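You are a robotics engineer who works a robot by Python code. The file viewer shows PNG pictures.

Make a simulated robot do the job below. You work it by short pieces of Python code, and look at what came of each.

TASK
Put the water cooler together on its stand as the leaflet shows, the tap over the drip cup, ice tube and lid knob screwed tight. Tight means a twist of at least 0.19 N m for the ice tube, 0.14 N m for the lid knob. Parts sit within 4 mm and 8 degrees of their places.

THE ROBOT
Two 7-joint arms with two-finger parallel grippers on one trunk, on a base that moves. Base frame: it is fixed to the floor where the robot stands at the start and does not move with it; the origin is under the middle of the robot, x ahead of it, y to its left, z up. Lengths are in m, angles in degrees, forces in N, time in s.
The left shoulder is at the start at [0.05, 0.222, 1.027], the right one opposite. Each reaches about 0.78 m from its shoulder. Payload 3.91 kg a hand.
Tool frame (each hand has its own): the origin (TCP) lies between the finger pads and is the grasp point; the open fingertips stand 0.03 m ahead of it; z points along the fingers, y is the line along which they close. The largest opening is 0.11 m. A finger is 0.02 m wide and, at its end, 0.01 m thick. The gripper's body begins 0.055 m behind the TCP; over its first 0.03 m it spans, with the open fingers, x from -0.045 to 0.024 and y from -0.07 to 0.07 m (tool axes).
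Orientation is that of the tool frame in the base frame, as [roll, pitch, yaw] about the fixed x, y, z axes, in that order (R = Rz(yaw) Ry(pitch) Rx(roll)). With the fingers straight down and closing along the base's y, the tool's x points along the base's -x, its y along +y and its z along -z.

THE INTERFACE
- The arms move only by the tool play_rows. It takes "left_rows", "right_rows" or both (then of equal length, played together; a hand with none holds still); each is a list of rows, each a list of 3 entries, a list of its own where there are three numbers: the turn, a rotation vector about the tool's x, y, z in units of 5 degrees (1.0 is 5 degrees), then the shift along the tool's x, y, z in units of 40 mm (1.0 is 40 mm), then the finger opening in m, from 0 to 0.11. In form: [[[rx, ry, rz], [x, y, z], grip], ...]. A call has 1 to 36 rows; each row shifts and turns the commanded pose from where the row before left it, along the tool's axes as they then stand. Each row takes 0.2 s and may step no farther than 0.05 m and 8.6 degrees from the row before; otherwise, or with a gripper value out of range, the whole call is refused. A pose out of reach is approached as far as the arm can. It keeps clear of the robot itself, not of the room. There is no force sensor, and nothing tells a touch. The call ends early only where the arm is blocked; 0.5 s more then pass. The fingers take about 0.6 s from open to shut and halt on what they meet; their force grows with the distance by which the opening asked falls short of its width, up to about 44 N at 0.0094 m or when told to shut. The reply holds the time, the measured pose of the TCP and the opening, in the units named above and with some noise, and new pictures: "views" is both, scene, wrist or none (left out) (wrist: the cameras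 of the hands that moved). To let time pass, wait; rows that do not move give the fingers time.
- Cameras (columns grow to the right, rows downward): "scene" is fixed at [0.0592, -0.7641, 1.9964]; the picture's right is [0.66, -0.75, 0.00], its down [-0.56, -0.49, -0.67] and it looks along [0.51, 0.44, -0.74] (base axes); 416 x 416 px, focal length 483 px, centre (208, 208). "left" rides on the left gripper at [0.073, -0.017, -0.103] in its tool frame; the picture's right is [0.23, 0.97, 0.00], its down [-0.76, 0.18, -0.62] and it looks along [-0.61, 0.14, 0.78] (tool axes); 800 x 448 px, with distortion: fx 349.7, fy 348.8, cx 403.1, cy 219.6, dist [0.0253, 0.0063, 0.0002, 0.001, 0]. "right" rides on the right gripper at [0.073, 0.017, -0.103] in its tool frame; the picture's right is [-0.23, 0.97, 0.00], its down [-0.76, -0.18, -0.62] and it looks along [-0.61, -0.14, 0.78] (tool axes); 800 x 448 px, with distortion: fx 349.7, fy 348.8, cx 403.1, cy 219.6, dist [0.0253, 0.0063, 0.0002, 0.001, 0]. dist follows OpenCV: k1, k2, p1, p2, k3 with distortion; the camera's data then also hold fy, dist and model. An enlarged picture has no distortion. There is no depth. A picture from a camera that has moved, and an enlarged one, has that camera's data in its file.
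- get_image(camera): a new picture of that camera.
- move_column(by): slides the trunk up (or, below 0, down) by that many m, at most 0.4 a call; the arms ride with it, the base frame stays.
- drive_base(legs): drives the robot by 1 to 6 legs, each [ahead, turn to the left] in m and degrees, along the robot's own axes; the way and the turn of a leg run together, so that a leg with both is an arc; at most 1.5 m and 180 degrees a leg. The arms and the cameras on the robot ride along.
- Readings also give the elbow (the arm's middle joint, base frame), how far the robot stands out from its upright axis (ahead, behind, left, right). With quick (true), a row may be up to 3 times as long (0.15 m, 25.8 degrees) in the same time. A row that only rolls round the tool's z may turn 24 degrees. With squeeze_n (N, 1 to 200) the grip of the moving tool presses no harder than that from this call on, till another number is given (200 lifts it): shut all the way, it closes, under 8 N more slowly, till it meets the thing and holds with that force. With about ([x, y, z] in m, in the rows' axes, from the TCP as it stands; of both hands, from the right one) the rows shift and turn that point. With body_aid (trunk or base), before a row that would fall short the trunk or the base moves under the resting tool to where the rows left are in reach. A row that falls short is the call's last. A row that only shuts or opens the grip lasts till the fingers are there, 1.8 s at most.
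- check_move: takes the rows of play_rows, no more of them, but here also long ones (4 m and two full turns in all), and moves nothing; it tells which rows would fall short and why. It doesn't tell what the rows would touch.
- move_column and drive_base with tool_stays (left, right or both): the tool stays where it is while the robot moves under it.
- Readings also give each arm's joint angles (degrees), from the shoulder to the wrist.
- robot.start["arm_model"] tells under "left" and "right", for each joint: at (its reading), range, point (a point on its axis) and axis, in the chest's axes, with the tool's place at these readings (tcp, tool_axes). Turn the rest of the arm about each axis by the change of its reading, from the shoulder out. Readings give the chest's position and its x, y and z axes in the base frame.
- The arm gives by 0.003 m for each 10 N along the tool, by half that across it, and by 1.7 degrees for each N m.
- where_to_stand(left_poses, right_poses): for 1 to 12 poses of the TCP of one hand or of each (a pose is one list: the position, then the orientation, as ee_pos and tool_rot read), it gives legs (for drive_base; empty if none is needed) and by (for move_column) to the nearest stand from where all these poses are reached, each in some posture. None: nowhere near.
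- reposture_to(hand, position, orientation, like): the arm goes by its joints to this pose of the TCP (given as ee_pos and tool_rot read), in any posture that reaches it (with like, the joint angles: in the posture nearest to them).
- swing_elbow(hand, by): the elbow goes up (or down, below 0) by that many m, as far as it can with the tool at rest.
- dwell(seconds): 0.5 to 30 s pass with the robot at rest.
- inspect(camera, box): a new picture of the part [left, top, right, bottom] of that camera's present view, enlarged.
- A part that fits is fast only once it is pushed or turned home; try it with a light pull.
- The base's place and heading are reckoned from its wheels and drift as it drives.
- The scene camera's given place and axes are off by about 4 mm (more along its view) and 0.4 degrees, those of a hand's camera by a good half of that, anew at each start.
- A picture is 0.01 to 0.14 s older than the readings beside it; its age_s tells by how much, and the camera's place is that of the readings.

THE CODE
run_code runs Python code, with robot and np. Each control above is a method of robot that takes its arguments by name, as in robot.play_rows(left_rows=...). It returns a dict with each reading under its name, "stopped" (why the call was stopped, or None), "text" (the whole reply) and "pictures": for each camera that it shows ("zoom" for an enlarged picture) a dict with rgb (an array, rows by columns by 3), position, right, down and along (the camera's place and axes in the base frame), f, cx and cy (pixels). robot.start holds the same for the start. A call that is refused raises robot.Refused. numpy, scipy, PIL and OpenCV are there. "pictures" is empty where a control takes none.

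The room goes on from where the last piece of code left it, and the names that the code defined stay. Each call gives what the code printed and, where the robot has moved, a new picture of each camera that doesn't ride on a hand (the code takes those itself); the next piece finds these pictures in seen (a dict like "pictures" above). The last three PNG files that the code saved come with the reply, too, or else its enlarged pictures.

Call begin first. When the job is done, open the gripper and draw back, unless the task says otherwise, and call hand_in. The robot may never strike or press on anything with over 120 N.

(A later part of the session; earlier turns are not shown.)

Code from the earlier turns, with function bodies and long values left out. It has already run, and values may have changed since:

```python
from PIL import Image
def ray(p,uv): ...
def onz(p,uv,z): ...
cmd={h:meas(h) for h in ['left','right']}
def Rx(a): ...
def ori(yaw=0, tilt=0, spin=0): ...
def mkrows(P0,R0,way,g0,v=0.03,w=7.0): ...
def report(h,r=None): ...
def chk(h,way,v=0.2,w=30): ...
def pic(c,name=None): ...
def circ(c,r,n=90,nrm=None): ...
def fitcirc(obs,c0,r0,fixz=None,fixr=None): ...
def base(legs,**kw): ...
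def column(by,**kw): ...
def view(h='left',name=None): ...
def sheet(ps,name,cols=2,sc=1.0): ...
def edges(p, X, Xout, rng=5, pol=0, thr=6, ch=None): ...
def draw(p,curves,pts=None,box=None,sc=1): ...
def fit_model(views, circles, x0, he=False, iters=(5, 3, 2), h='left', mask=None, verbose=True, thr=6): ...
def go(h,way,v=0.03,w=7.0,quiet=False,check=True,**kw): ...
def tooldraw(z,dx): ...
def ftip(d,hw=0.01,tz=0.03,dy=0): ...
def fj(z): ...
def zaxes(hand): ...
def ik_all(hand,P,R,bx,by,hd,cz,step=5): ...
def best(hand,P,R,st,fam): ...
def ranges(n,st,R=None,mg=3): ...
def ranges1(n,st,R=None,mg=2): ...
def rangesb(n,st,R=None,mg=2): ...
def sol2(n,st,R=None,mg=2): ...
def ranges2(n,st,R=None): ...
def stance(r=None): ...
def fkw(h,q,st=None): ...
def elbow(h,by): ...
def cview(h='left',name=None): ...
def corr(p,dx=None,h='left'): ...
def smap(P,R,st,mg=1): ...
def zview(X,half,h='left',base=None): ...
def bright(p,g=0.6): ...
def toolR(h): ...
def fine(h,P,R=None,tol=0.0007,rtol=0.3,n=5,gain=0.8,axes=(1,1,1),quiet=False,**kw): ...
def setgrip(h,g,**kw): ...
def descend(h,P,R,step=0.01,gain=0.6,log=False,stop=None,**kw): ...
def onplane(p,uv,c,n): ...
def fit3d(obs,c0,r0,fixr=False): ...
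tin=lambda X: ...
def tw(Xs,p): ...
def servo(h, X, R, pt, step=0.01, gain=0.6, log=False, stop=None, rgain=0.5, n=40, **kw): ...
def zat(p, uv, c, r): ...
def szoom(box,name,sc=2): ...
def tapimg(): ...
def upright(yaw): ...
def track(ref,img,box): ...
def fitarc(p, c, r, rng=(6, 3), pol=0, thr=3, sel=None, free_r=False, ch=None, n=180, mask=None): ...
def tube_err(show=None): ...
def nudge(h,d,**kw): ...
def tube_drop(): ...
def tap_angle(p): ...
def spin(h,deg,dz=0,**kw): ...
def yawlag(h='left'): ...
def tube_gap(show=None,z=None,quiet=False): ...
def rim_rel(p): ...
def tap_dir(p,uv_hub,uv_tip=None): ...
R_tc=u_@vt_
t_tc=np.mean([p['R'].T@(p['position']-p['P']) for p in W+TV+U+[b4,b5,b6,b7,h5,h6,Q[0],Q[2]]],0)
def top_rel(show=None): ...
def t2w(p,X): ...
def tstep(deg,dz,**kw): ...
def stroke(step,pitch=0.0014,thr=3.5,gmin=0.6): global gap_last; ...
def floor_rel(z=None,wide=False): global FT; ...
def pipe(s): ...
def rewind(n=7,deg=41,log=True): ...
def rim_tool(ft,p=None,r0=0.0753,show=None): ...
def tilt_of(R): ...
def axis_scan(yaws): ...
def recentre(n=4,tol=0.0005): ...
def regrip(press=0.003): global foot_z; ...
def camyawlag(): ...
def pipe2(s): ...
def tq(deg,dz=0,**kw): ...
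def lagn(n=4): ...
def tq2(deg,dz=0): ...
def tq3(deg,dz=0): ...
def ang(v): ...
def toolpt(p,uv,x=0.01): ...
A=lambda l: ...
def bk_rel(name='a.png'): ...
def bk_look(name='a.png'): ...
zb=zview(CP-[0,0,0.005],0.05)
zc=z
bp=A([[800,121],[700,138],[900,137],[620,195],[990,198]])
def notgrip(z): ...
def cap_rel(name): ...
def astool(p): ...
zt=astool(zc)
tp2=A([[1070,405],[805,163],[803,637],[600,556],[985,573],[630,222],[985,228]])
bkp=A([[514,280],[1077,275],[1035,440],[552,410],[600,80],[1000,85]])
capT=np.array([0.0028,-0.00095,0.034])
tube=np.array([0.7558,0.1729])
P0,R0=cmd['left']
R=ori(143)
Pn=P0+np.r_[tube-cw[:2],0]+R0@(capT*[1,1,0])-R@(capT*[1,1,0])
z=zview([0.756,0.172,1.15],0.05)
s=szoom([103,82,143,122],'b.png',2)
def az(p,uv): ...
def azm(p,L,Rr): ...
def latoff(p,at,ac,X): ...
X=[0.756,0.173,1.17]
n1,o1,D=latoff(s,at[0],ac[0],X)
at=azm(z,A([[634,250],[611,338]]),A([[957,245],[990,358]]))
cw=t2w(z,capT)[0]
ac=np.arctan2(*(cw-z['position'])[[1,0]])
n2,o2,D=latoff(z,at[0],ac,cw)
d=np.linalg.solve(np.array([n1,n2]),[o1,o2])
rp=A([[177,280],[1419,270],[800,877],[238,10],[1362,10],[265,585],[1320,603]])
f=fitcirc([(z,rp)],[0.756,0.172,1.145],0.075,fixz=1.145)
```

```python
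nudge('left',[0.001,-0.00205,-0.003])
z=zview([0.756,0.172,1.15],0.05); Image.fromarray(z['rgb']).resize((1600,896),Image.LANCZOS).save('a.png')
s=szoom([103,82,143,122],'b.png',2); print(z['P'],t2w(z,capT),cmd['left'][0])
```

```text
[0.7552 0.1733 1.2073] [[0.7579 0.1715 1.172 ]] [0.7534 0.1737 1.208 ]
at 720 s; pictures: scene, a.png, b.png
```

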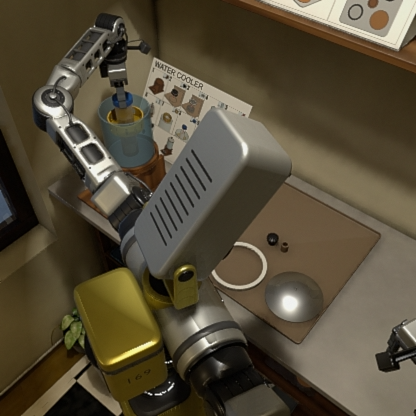

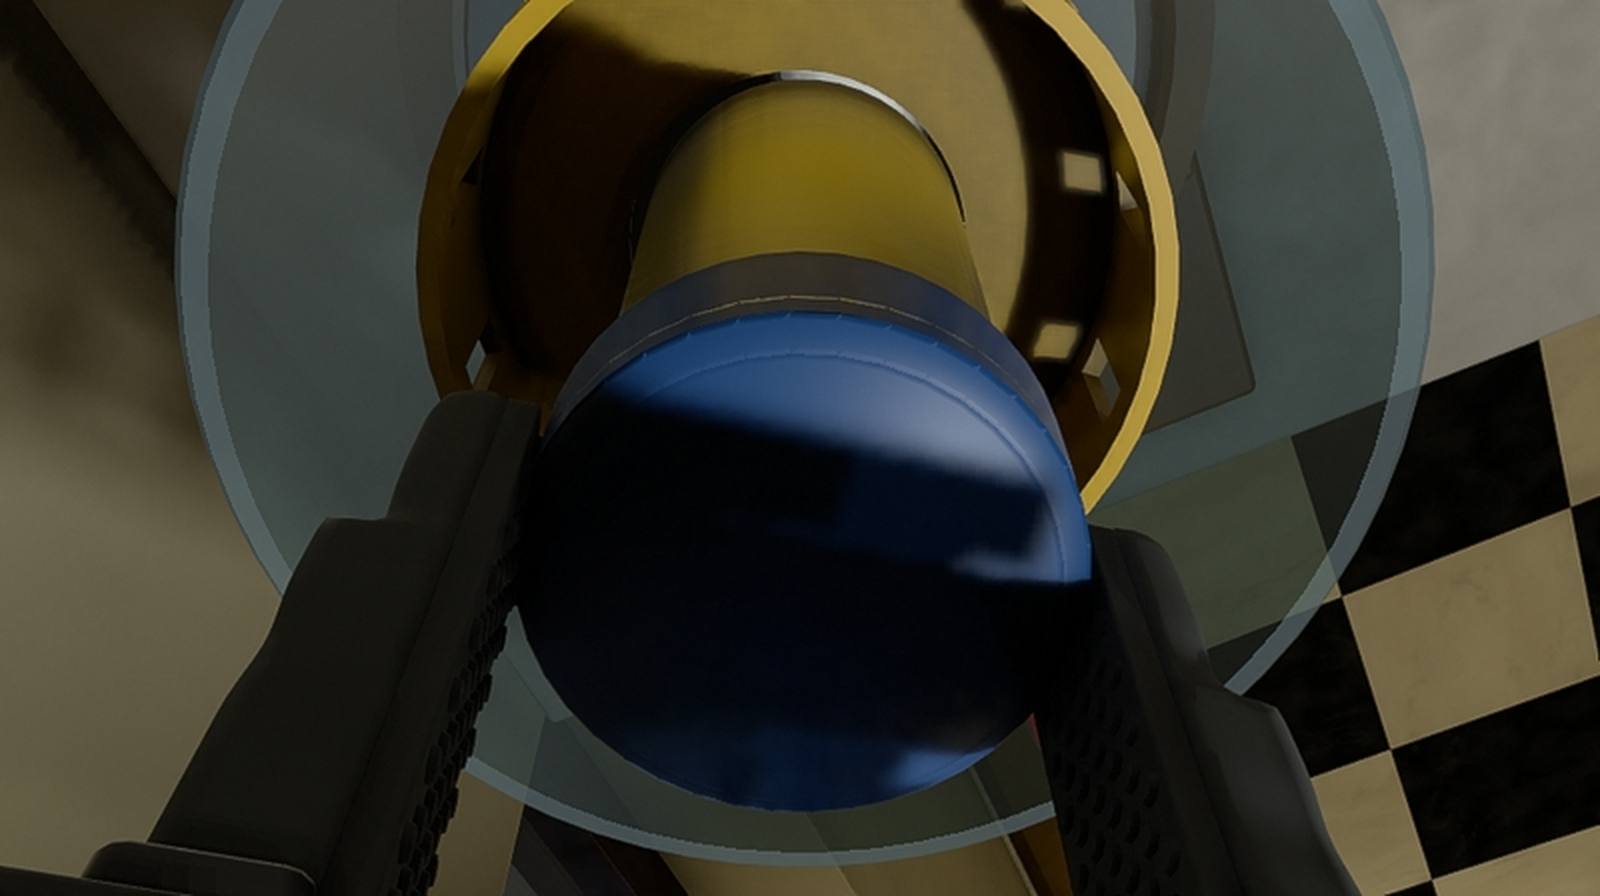

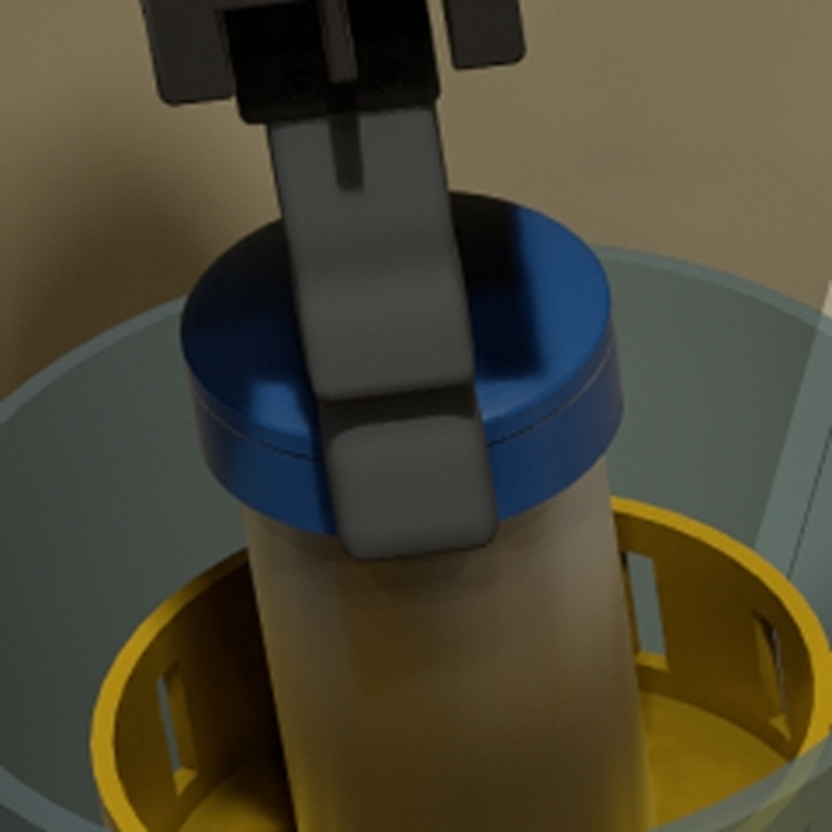

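```python
pc0=cview('left'); BXC=[103,82,143,122]
for i in range(14):
    nudge('left',[0,0,-0.002]); q=cview('left'); P=q['P']; lag=(P-cmd['left'][0])*1000
    print('aim %.4f'%cmd['left'][0][2],P,np.round(lag,1),'capslip',np.round(track(pc0['rgb'],q['rgb'],[370,120,440,150])[0],1))
    if lag[2]>5: break
z=zview([0.756,0.172,1.15],0.05); Image.fromarray(z['rgb']).resize((1600,896),Image.LANCZOS).save('a.png')
s=szoom(BXC,'b.png',2)
```

```text
aim 1.2060 [0.7541 0.1739 1.2043] [ 0.7  0.2 -1.7] capslip [-0.1  0. ]
aim 1.2040 [0.7542 0.1734 1.2017] [ 0.8 -0.3 -2.3] capslip [-0.1  0. ]
aim 1.2020 [0.7538 0.1728 1.1998] [ 0.4 -0.9 -2.2] capslip [ 0.1 -0. ]
aim 1.2000 [0.7553 0.1731 1.1979] [ 1.9 -0.6 -2.1] capslip [ 0. -0.]
aim 1.1980 [0.755  0.173  1.1967] [ 1.6 -0.7 -1.3] capslip [0.5 0.1]
aim 1.1960 [0.7547 0.1724 1.1949] [ 1.3 -1.3 -1.1] capslip [ 0.4 -0.1]
aim 1.1940 [0.7551 0.1734 1.1931] [ 1.7 -0.3 -0.9] capslip [ 0.5 -0.1]
aim 1.1920 [0.7558 0.1731 1.193 ] [ 2.4 -0.6  1. ] capslip [-0.1  0. ]
aim 1.1900 [0.7557 0.173  1.1929] [ 2.3 -0.7  2.9] capslip [-0.7 -0. ]
aim 1.1880 [0.7555 0.1731 1.193 ] [ 2.1 -0.6  5. ] capslip [-1.2  0.2]
at 731 s; pictures: scene, a.png, b.png
```

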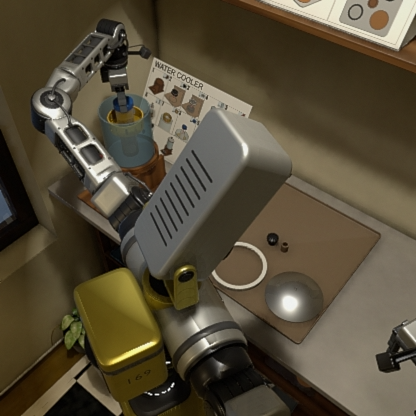

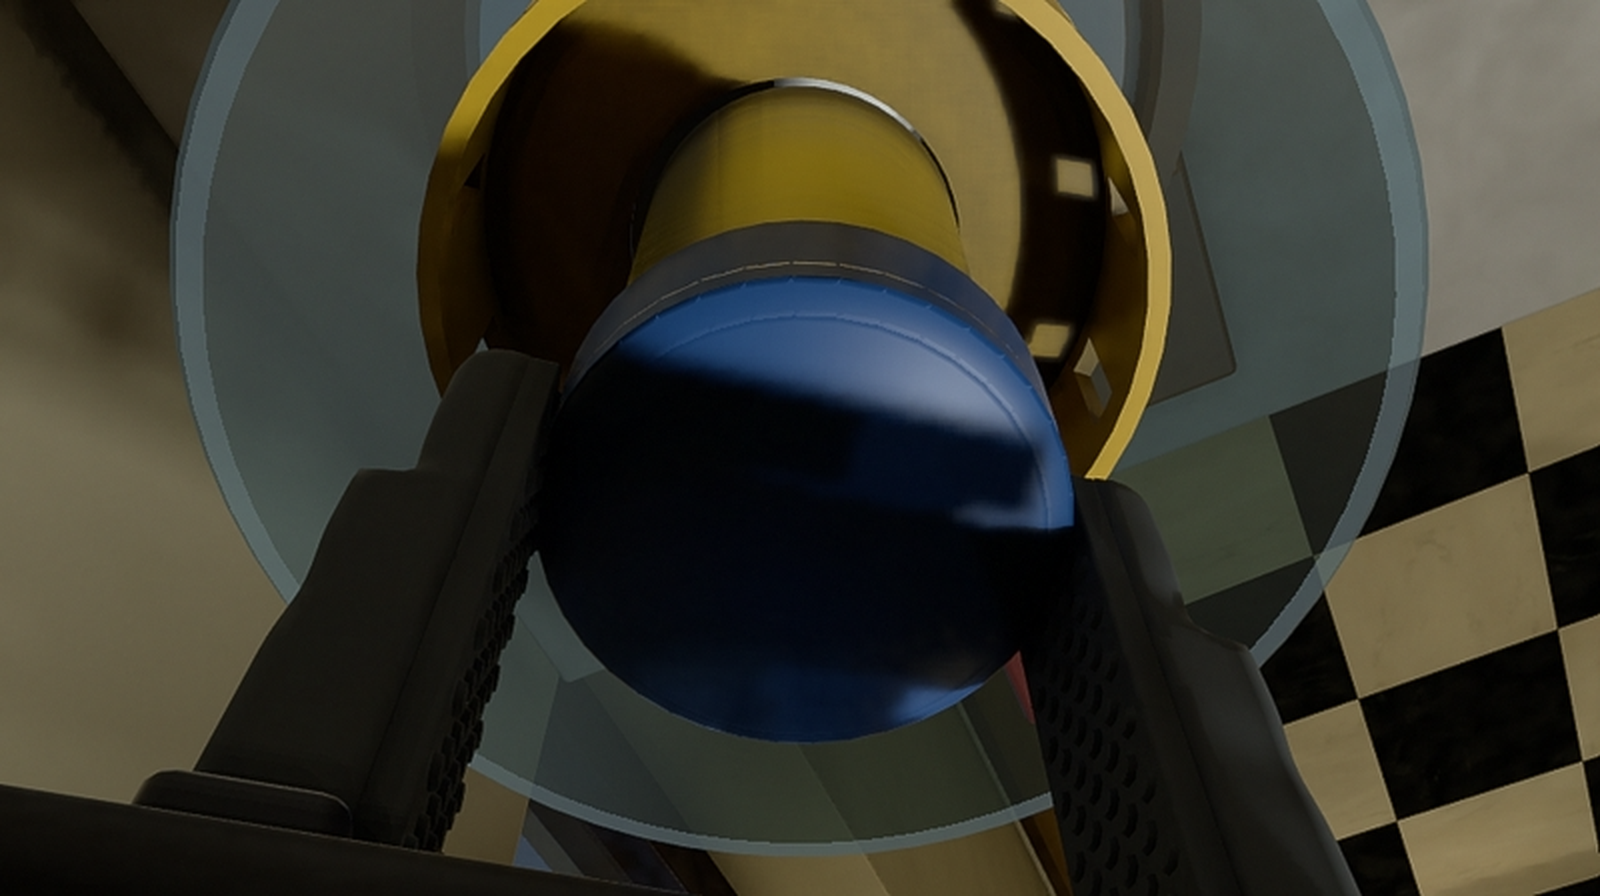

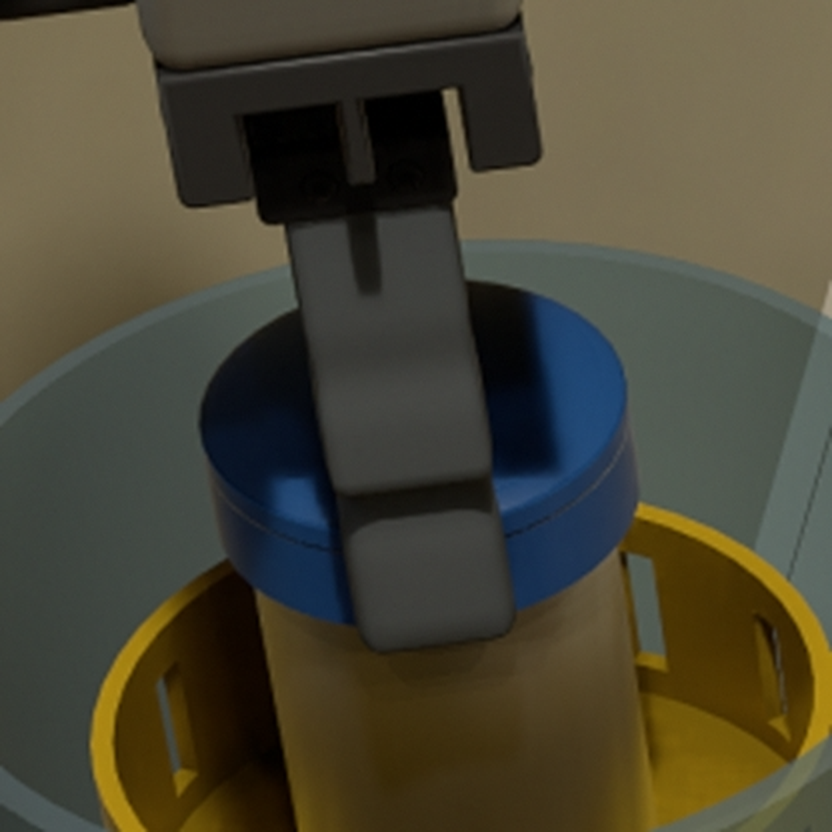

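```python
def capz():
    s=szoom(BXC,None); return s
s0=capz()
def st2(dz):
    nudge('left',[0,0,dz]); q=cview('left'); P=q['P']; lag=(P-cmd['left'][0])*1000; s=capz()
    print('aim %.4f'%cmd['left'][0][2],P,np.round(lag,1),'cap px',np.round(track(s0['rgb'],s['rgb'],[255,240,325,300])[0],2),'basket px',np.round(track(s0['rgb'],s['rgb'],[40,310,110,390])[0],2),'finger px',np.round(track(s0['rgb'],s['rgb'],[80,60,150,120])[0],2))
for dz in (-0.002,-0.002,0.004,0.004,0.002,0.001,0.001,0.001): st2(dz)
Image.new('RGB',(8,8)).save('a.png')
```

```text
aim 1.1860 [0.753  0.1724 1.1937] [-0.4 -1.3  7.7] cap px [-0.3   0.28] basket px [-0.33 -0.1 ] finger px [-1.15  0.99]
aim 1.1840 [0.753  0.1724 1.1937] [-0.4 -1.3  9.7] cap px [-0.27  0.53] basket px [-0.21  0.18] finger px [-1.17  1.13]
aim 1.1880 [0.7531 0.1725 1.1937] [-0.3 -1.2  5.7] cap px [-0.2   0.45] basket px [-0.17  0.15] finger px [-0.77  0.73]
aim 1.1920 [0.754  0.1726 1.1921] [ 0.6 -1.1  0.1] cap px [-0.9  -0.82] basket px [-0.09  0.19] finger px [-2.22 -1.58]
aim 1.1940 [0.7541 0.1727 1.1922] [ 0.7 -1.  -1.8] cap px [-1.02 -1.09] basket px [-0.12  0.05] finger px [-2.35 -2.64]
aim 1.1950 [0.7543 0.1728 1.1922] [ 0.9 -0.9 -2.8] cap px [-0.92 -1.42] basket px [-0.03 -0.06] finger px [-2.   -3.36]
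aim 1.1960 [0.7539 0.1735 1.1928] [ 0.5 -0.2 -3.2] cap px [-0.66 -2.63] basket px [ 0.35 -0.61] finger px [-1.49 -5.52]
aim 1.1970 [0.7538 0.1735 1.1931] [ 0.4 -0.2 -3.9] cap px [-0.87 -3.24] basket px [ 0.15 -1.19] finger px [-1.65 -6.22]
at 738 s; pictures: scene, a.png
```

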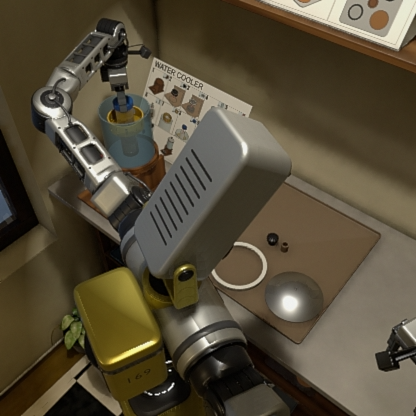

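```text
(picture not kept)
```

```python
for dz in (-0.004,-0.004,-0.004,0.004,0.0035): st2(dz)
setgrip('left',0.06); setgrip('left',0.072)
P,R=cmd['left']; go('left',[(P+[0,0,0.035],R)],v=0.01)
s=szoom(BXC,'b.png',2); print('cap px',np.round(track(s0['rgb'],s['rgb'],[255,240,325,300])[0],2))
z=zview([0.756,0.172,1.15],0.08); Image.fromarray(z['rgb']).resize((1600,896),Image.LANCZOS).save('a.png')
```

```text
aim 1.1930 [0.7537 0.1736 1.1937] [ 0.3 -0.1  0.7] cap px [-1.38 -1.49] basket px [-0.21  0.08] finger px [-3.17 -2.19]
aim 1.1890 [0.7538 0.1735 1.1935] [ 0.4 -0.2  4.5] cap px [-0.96 -1.07] basket px [-0.05  0.61] finger px [-2.67 -1.89]
aim 1.1850 [0.7538 0.1734 1.1935] [ 0.4 -0.3  8.5] cap px [-0.8  -0.72] basket px [0.07 0.87] finger px [-2.41 -0.74]
aim 1.1890 [0.7539 0.1736 1.1935] [ 0.5 -0.1  4.5] cap px [-0.86 -1.1 ] basket px [0.07 0.67] finger px [-2.16 -1.72]
aim 1.1925 [0.754  0.1735 1.1935] [ 0.6 -0.2  1. ] cap px [-0.84 -1.13] basket px [0.07 0.63] finger px [-1.88 -1.85]
grip 0.0605 [0.7536, 0.1735, 1.1906] [-179.7, -0.2, -36.8]
grip 0.0725 [0.7537, 0.1736, 1.1906] [-179.7, -0.2, -36.8]
left pos [0.7538 0.1728 1.2249] rot [-179.7, -0.2, -36.7] dP(mm) [ 0.4 -0.9 -2.6] dR [ 0.12 -0.34  0.3 ] w 0.0725 q [37.0, 120.7, -39.1, 67.2, -68.4, 100.6, -54.8] elb [0.4917, 0.0663, 1.3538] chest [0.332, -0.3913, 1.2313] t 745.6
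cap px [-0.65 -0.95]
at 746 s; pictures: scene, b.png, a.png
```

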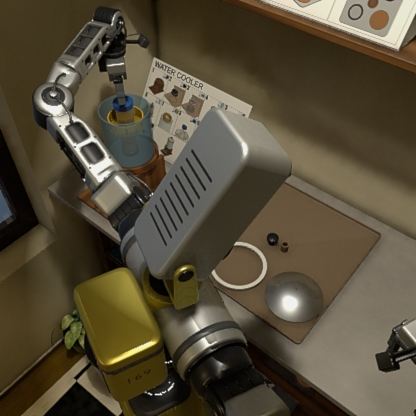

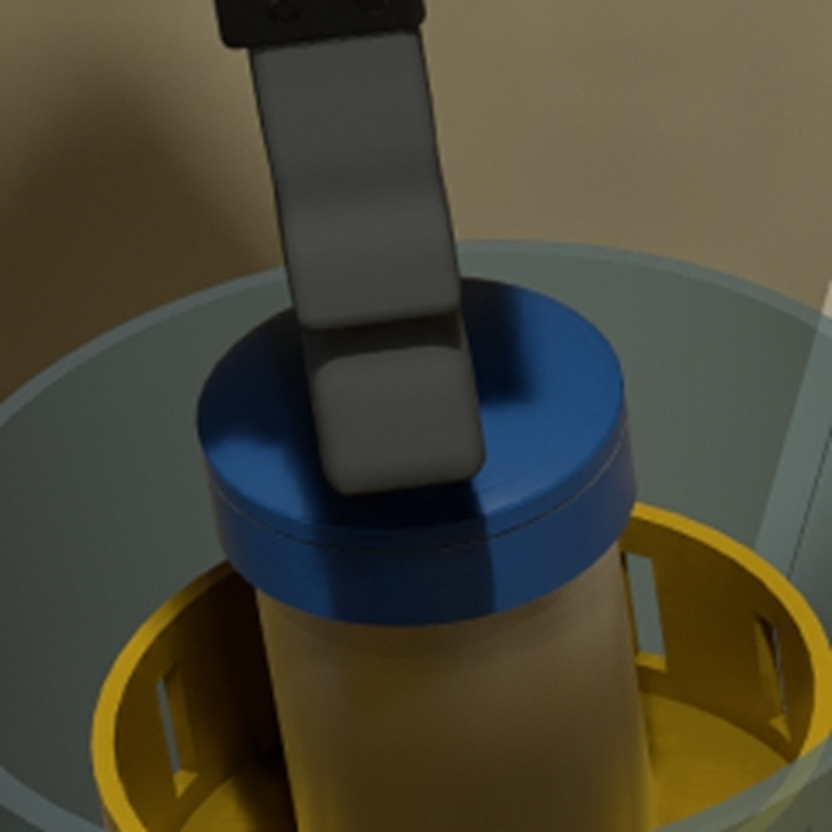

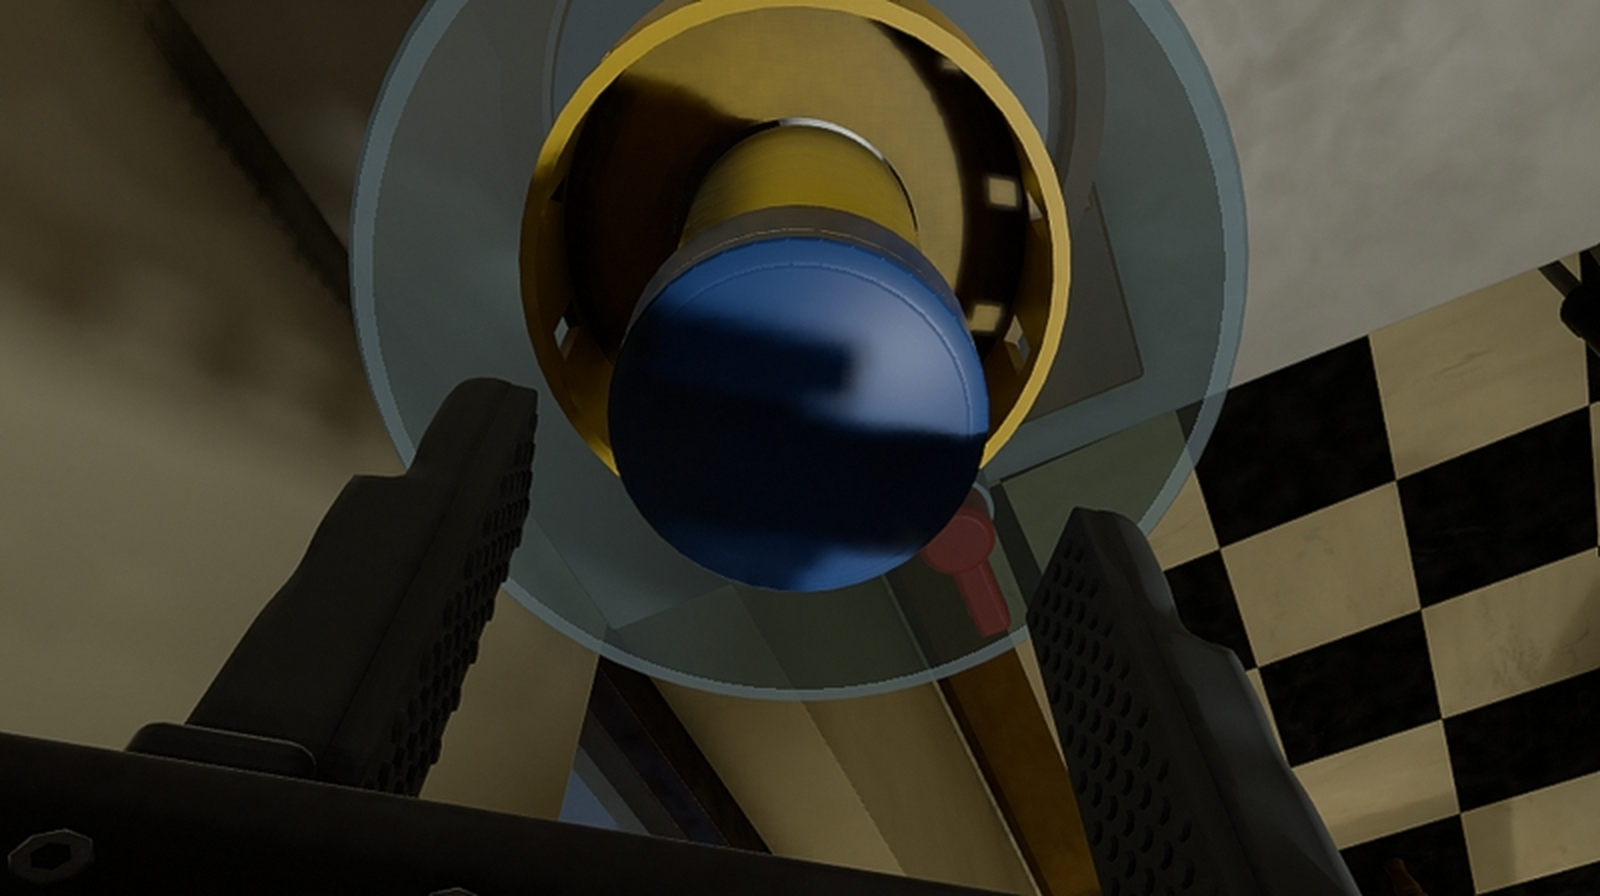

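```python
go('left',[([0.756,0.172,1.24],ori(150)),([0.77,0.02,1.235],ori(150)),([0.80,-0.06,1.13],ori(150))],v=0.03)
r=base([[0,-17]])
r=column(-0.10)
report('left')
s=szoom([145,110,235,200],'b.png',2)
p=cview('left','a.png')
```

```text
left pos [ 0.799  -0.061   1.1303] rot [-180.0, 0.1, -29.9] dP(mm) [-1.  -1.   0.3] dR [0.05 0.09 0.1 ] w 0.0725 q [22.2, 113.7, -23.2, 107.5, -68.8, 84.4, -1.1] elb [0.5376, 0.0652, 1.3412] chest [0.332, -0.3912, 1.2308] t 748.9
None [0.3331, -0.395, -39.2] [0.3319, -0.3914, 1.2308] 750.5 [0.413, 0.293, 0.559, 0.558]
None [0.3334, -0.3915, 1.1312] [-0.373, 0.11] 752.2
left pos [ 0.8775 -0.2127  1.0314] rot [179.9, 0.0, -47.1] dP(mm) [0. 0. 0.] dR [0. 0. 0.] w 0.0725 q [22.4, 113.9, -23.4, 107.5, -68.7, 84.3, -1.3] elb [0.6611, -0.0194, 1.243] chest [0.3334, -0.3915, 1.1312] t 752.2
at 753 s; pictures: scene, b.png, a.png
```

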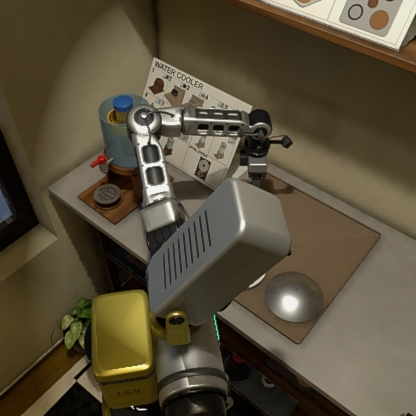

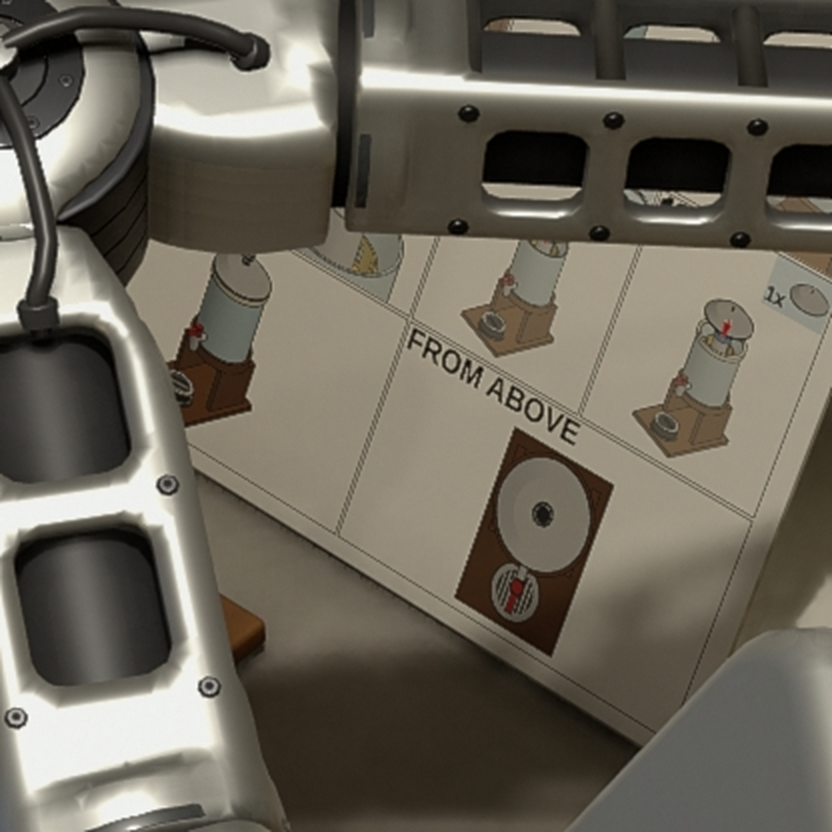

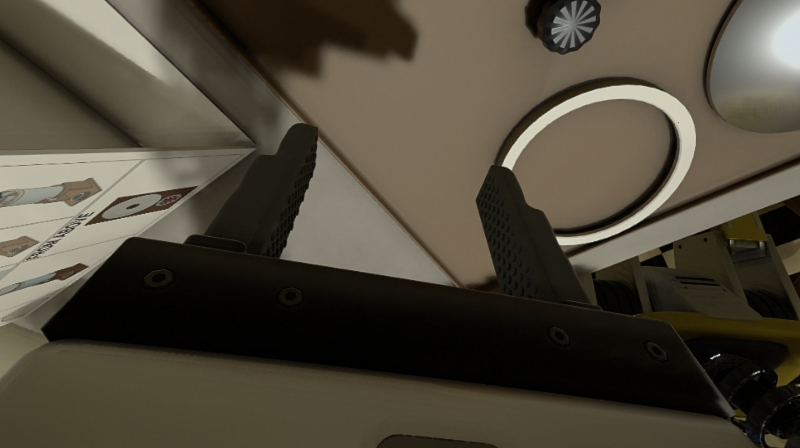

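```python
st=stance()
for z_ in (0.95,0.885): print(smap(np.array([0.786,-0.30,z_]),ori(90),st), smap(np.array([0.76,-0.30,z_]),ori(90),st))
go('left',[([0.80,-0.28,0.98],ori(110)),([0.77,-0.30,0.96],ori(90))],v=0.025)
RG=np.array([0.7103,-0.3006,0.865])
za=zview(RG,0.1); Image.fromarray(za['rgb']).resize((1600,896),Image.LANCZOS).save('a.png')
zb=zview(RG+[0,0.075,0],0.025); Image.fromarray(bright(zb['rgb'])).resize((1600,896),Image.LANCZOS).save('b.png')
```

```text
...............|...13333333320. ...............|...01111111111.
...............|..0233333333321 ...............|..0222222222220
left pos [ 0.7707 -0.3     0.9592] rot [-179.8, 0.2, -90.4] dP(mm) [ 0.7  0.  -0.8] dR [ 0.2 -0.2 -0.4] w 0.0725 q [15.3, 102.5, -16.8, 134.3, -82.3, 81.0, -11.3] elb [0.695, -0.0233, 1.1907] chest [0.3333, -0.3915, 1.1312] t 754.8
Traceback (most recent call last):
  File "code170", line 6, in <module>
    zb=zview(RG+[0,0.075,0],0.025); Image.fromarray(bright(zb['rgb'])).resize((1600,896),Image.LANCZOS).save('b.png')
                                                    ~~~~~~^^^^^^^^^^^
  File "code43", line 8, in bright
    q=dict(p); q['rgb']=(255*(p['rgb']/255.)**g).astype(np.uint8); return q
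ValueError: dictionary update sequence element #0 has length 800; 2 is required
at 756 s; pictures: scene, a.png
```

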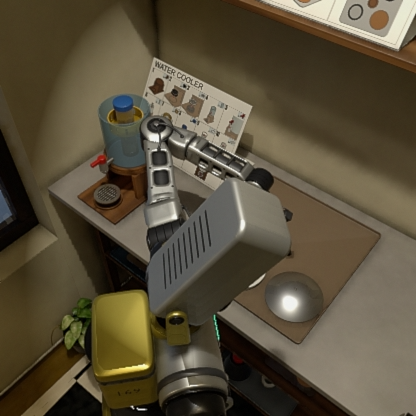

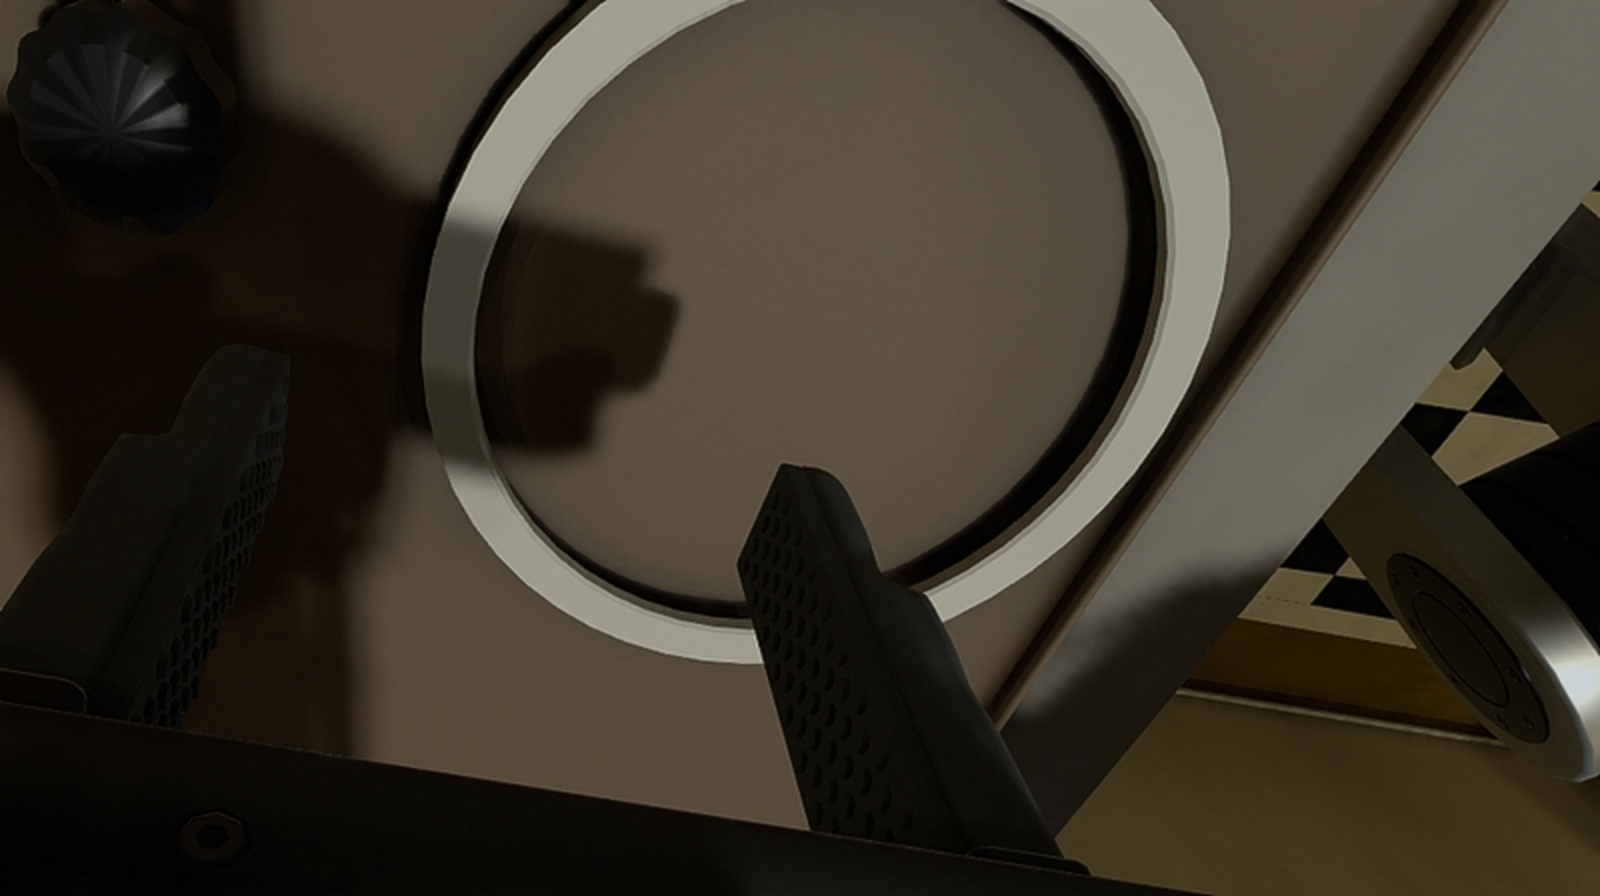

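```python
def save(p,name,g=1.0,sc=2):
    im=(255*(p['rgb']/255.)**g).astype(np.uint8); Image.fromarray(im).resize((im.shape[1]*sc,im.shape[0]*sc),Image.LANCZOS).save(name)
zb=zview(RG+[-0.055,0.05,0],0.02); save(zb,'a.png',0.5)
go('left',[([0.77,-0.30,0.96],ori(180))],v=0.025,w=8)
zc=zview(RG,0.1); save(zc,'b.png',0.7)
zd=zview(RG+[-0.03,-0.07,0],0.025); save(zd,'c.png',0.5)
```

```text
left pos [ 0.7682 -0.2978  0.9601] rot [-179.9, 0.2, 0.2] dP(mm) [-1.8  2.2  0.1] dR [0.1 0.2 0.2] w 0.0725 q [12.2, 106.4, -15.8, 134.5, -80.3, 76.8, 78.2] elb [0.6919, -0.0278, 1.209] chest [0.3334, -0.3916, 1.1312] t 759.1
at 760 s; pictures: scene, a.png, b.png, c.png
```

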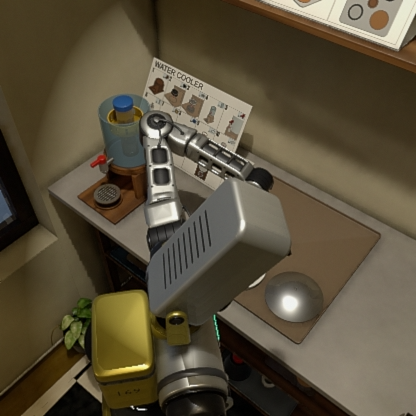

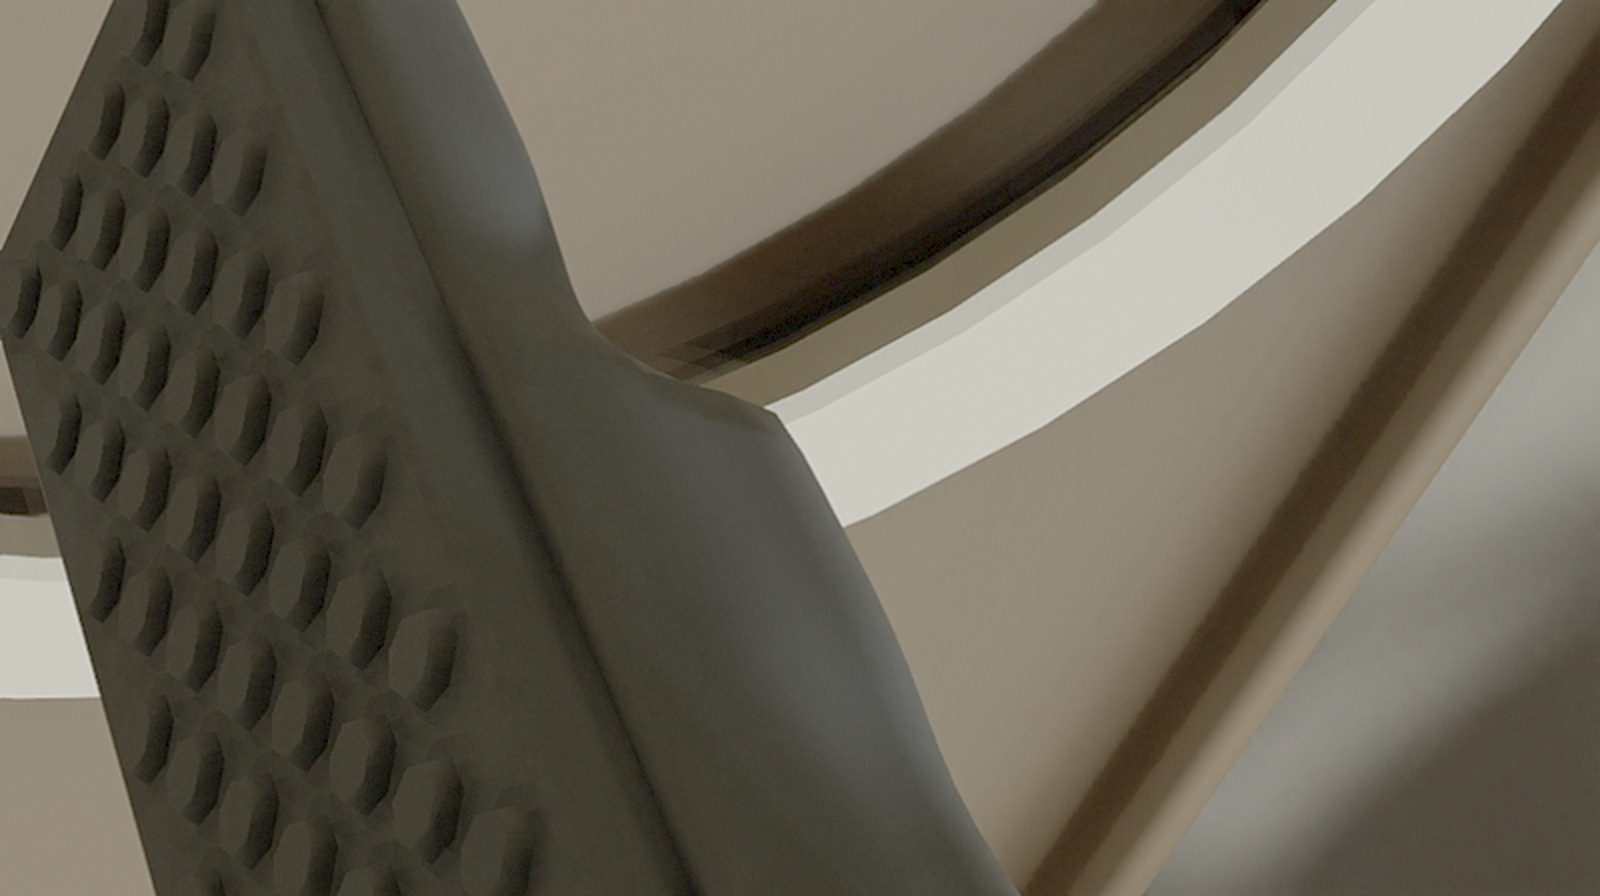

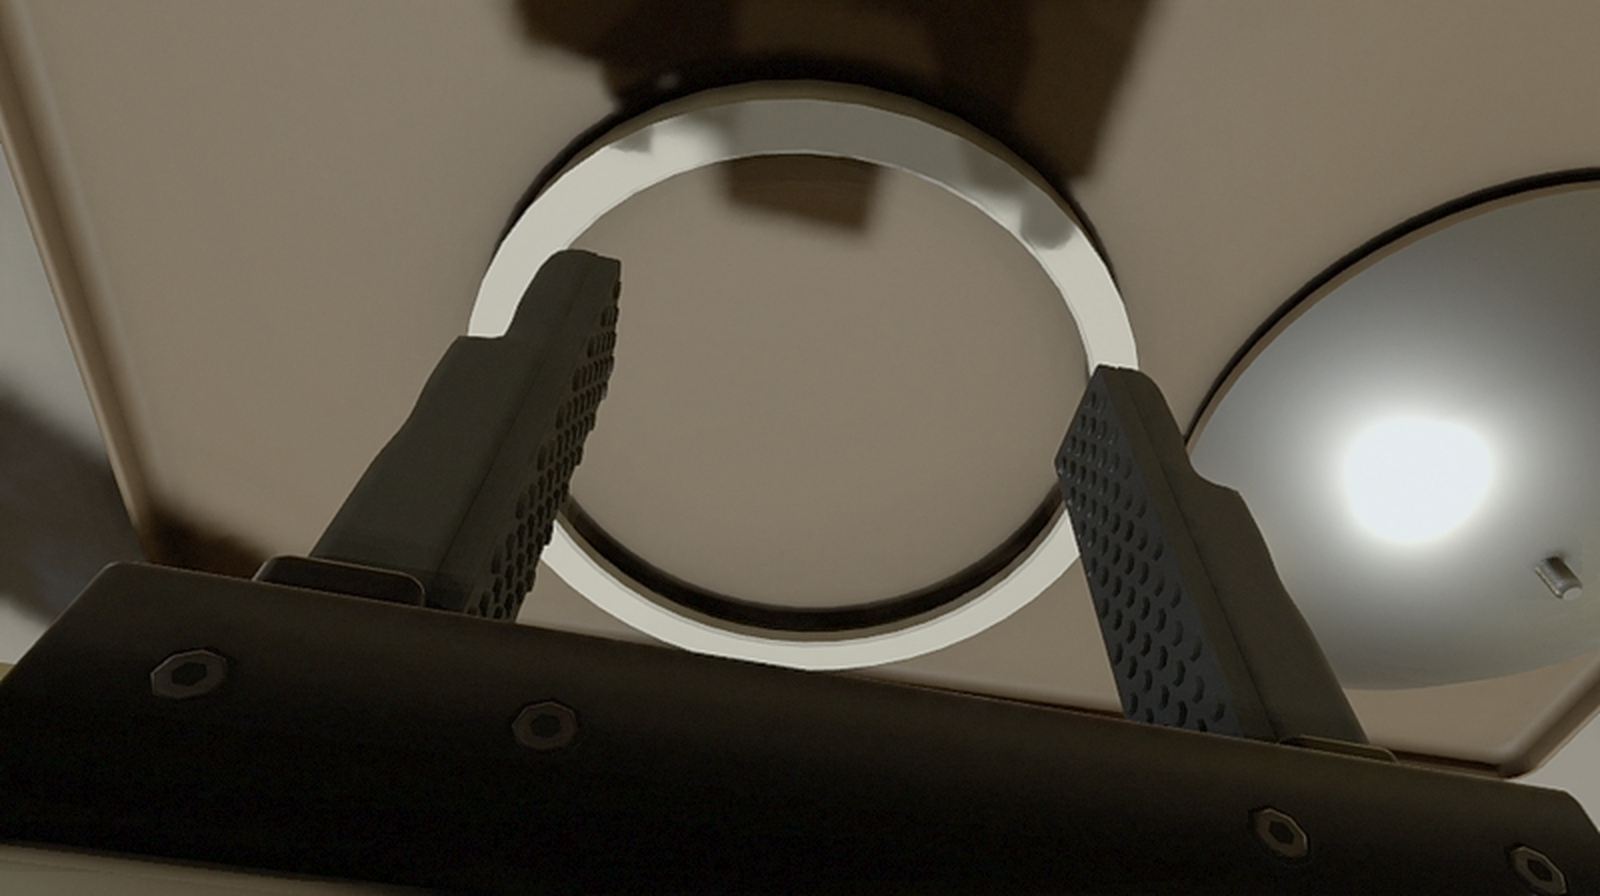

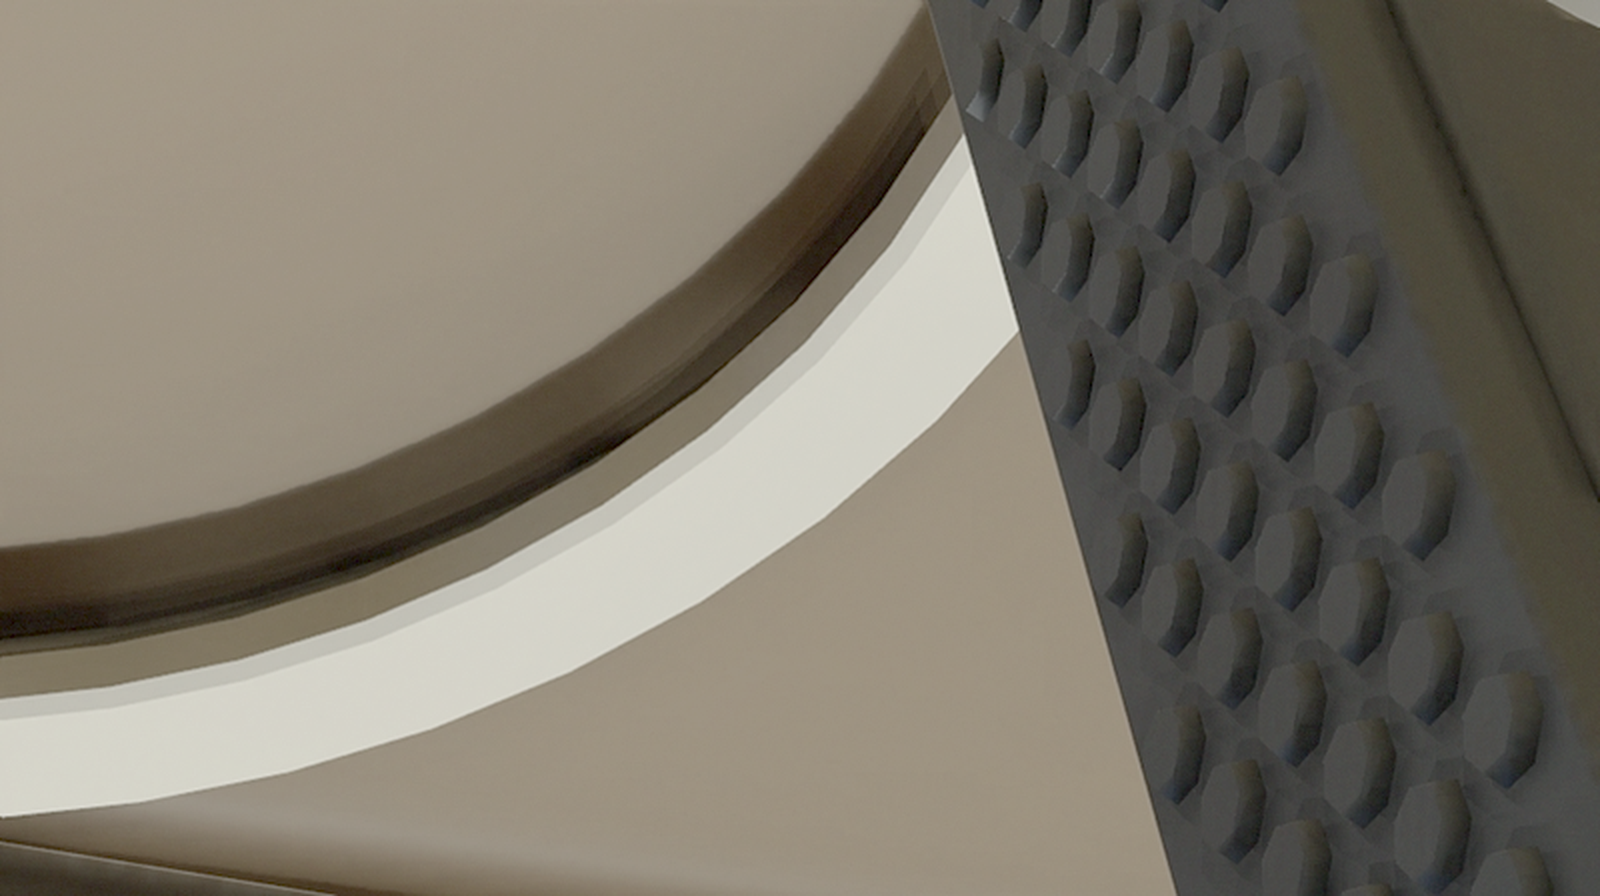

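```python
oa=A([[423,345],[1229,215],[735,663],[500,108],[1165,20],[500,563],[1100,510]]); oc=A([[800,98],[470,330],[1138,360],[820,669],[610,148],[1000,163],[600,608],[1020,608]])
f=fitcirc([(za,oa),(zc,oc)],RG,0.081); print('outer top',f)
ia=A([[475,355],[1167,220],[720,627],[560,130],[1100,65],[560,563],[1050,505]]); ic=A([[800,155],[810,639],[630,582],[1000,582],[600,220],[1020,240]])
g=fitcirc([(za,ia),(zc,ic)],RG,0.07); print('inner top',g)
for zz in (0.864,0.866): print(zz,fitcirc([(za,oa)],RG,0.081,fixz=zz)[0],fitcirc([(zc,oc)],RG,0.081,fixz=zz)[0])
def atr(p,uv,c,r):
    d=ray(p,uv); o=p['position']; a=d[:2]@d[:2]; b=2*d[:2]@(o[:2]-c[:2]); cc=(o[:2]-c[:2])@(o[:2]-c[:2])-r*r; D=np.sqrt(b*b-4*a*cc)
    return [o+d*t for t in ((-b-D)/2/a,(-b+D)/2/a)]
f2=fitcirc([(zc,oc)],RG,0.081,fixz=0.865)[0]
print('outer wall',atr(zc,A([800,98]),f2,f2[3])[0],atr(zc,A([800,80]),f2,f2[3])[0])
for uv in ([500,583],[490,565],[470,528]): print(atr(zd,A(uv),f2,0.0698)[1], np.linalg.norm(onz(zd,A(uv),0.865)[:2]-f2[:2]))
```

```text
outer top (array([ 0.7108, -0.3012,  0.8648,  0.081 ]), np.float64(0.0005006023147970747))
inner top (array([ 0.7109, -0.3014,  0.8632,  0.0704]), np.float64(0.0009411953242230392))
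0.864 [ 0.7103 -0.3008  0.864   0.0817] [ 0.7104 -0.3014  0.864   0.0809]
0.866 [ 0.7111 -0.3016  0.866   0.0809] [ 0.7117 -0.3012  0.866   0.0801]
outer wall [ 0.7898 -0.2844  0.8631] [ 0.7897 -0.2839  0.8504]
[ 0.6656 -0.3543  0.866 ] 0.07069552194175648
[ 0.6651 -0.3539  0.864 ] 0.06890245919649012
[ 0.6643 -0.3531  0.8598] 0.06528674734923504
at 760 s; pictures: none, as the robot has not moved
```

```python
RG=np.array([0.7108,-0.3012,0.865]); phi=15; u=np.array([np.cos(np.radians(phi)),np.sin(np.radians(phi)),0]); R=ori(phi+90)
G=RG+u*0.0751
setgrip('left',0.026)
go('left',[([G[0],G[1],0.915],R)],v=0.02,w=8)
fine('left',[G[0],G[1],0.908],R,n=3)
p=cview('left'); save(p,'a.png',0.7)
c,r_,uv,e=fitarc(p,RG,0.081,(6,2),-1,8,n=360,mask=lambda uv:(uv[:,1]<225)&((uv[:,0]<330)|(uv[:,0]>470)|(uv[:,1]<120)))
print(c,e,len(uv),t2w(p,[0,-0.001,0]), p['P'])
Image.fromarray(draw(p,[circ(c,0.081)],pts=uv,sc=2)).save('a.png')
```

```text
grip 0.0258 [0.7684, -0.2978, 0.9602] [180.0, 0.3, -0.1]
left pos [ 0.7823 -0.281   0.9144] rot [180.0, -0.2, -75.1] dP(mm) [-1.   0.8 -0.6] dR [-0.19 -0.05 -0.1 ] w 0.0258 q [13.9, 105.5, -28.4, 132.2, -87.8, 69.6, -0.1] elb [0.6924, -0.0252, 1.2031] chest [0.3334, -0.3916, 1.1312] t 763.1
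fine [ 0.7844 -0.2819  0.9069] err [ 1.1 -0.1 -1.1] rot err [-0.19 -0.05  0.  ] aim-meas [ 1.1 -0.7  1.5] w 0.0258
[ 0.7099 -0.3007  0.865 ] 0.1444162582411035 139 [[ 0.7845 -0.2819  0.9085]] [ 0.7845 -0.2819  0.907 ]
at 765 s; pictures: scene, a.png
```

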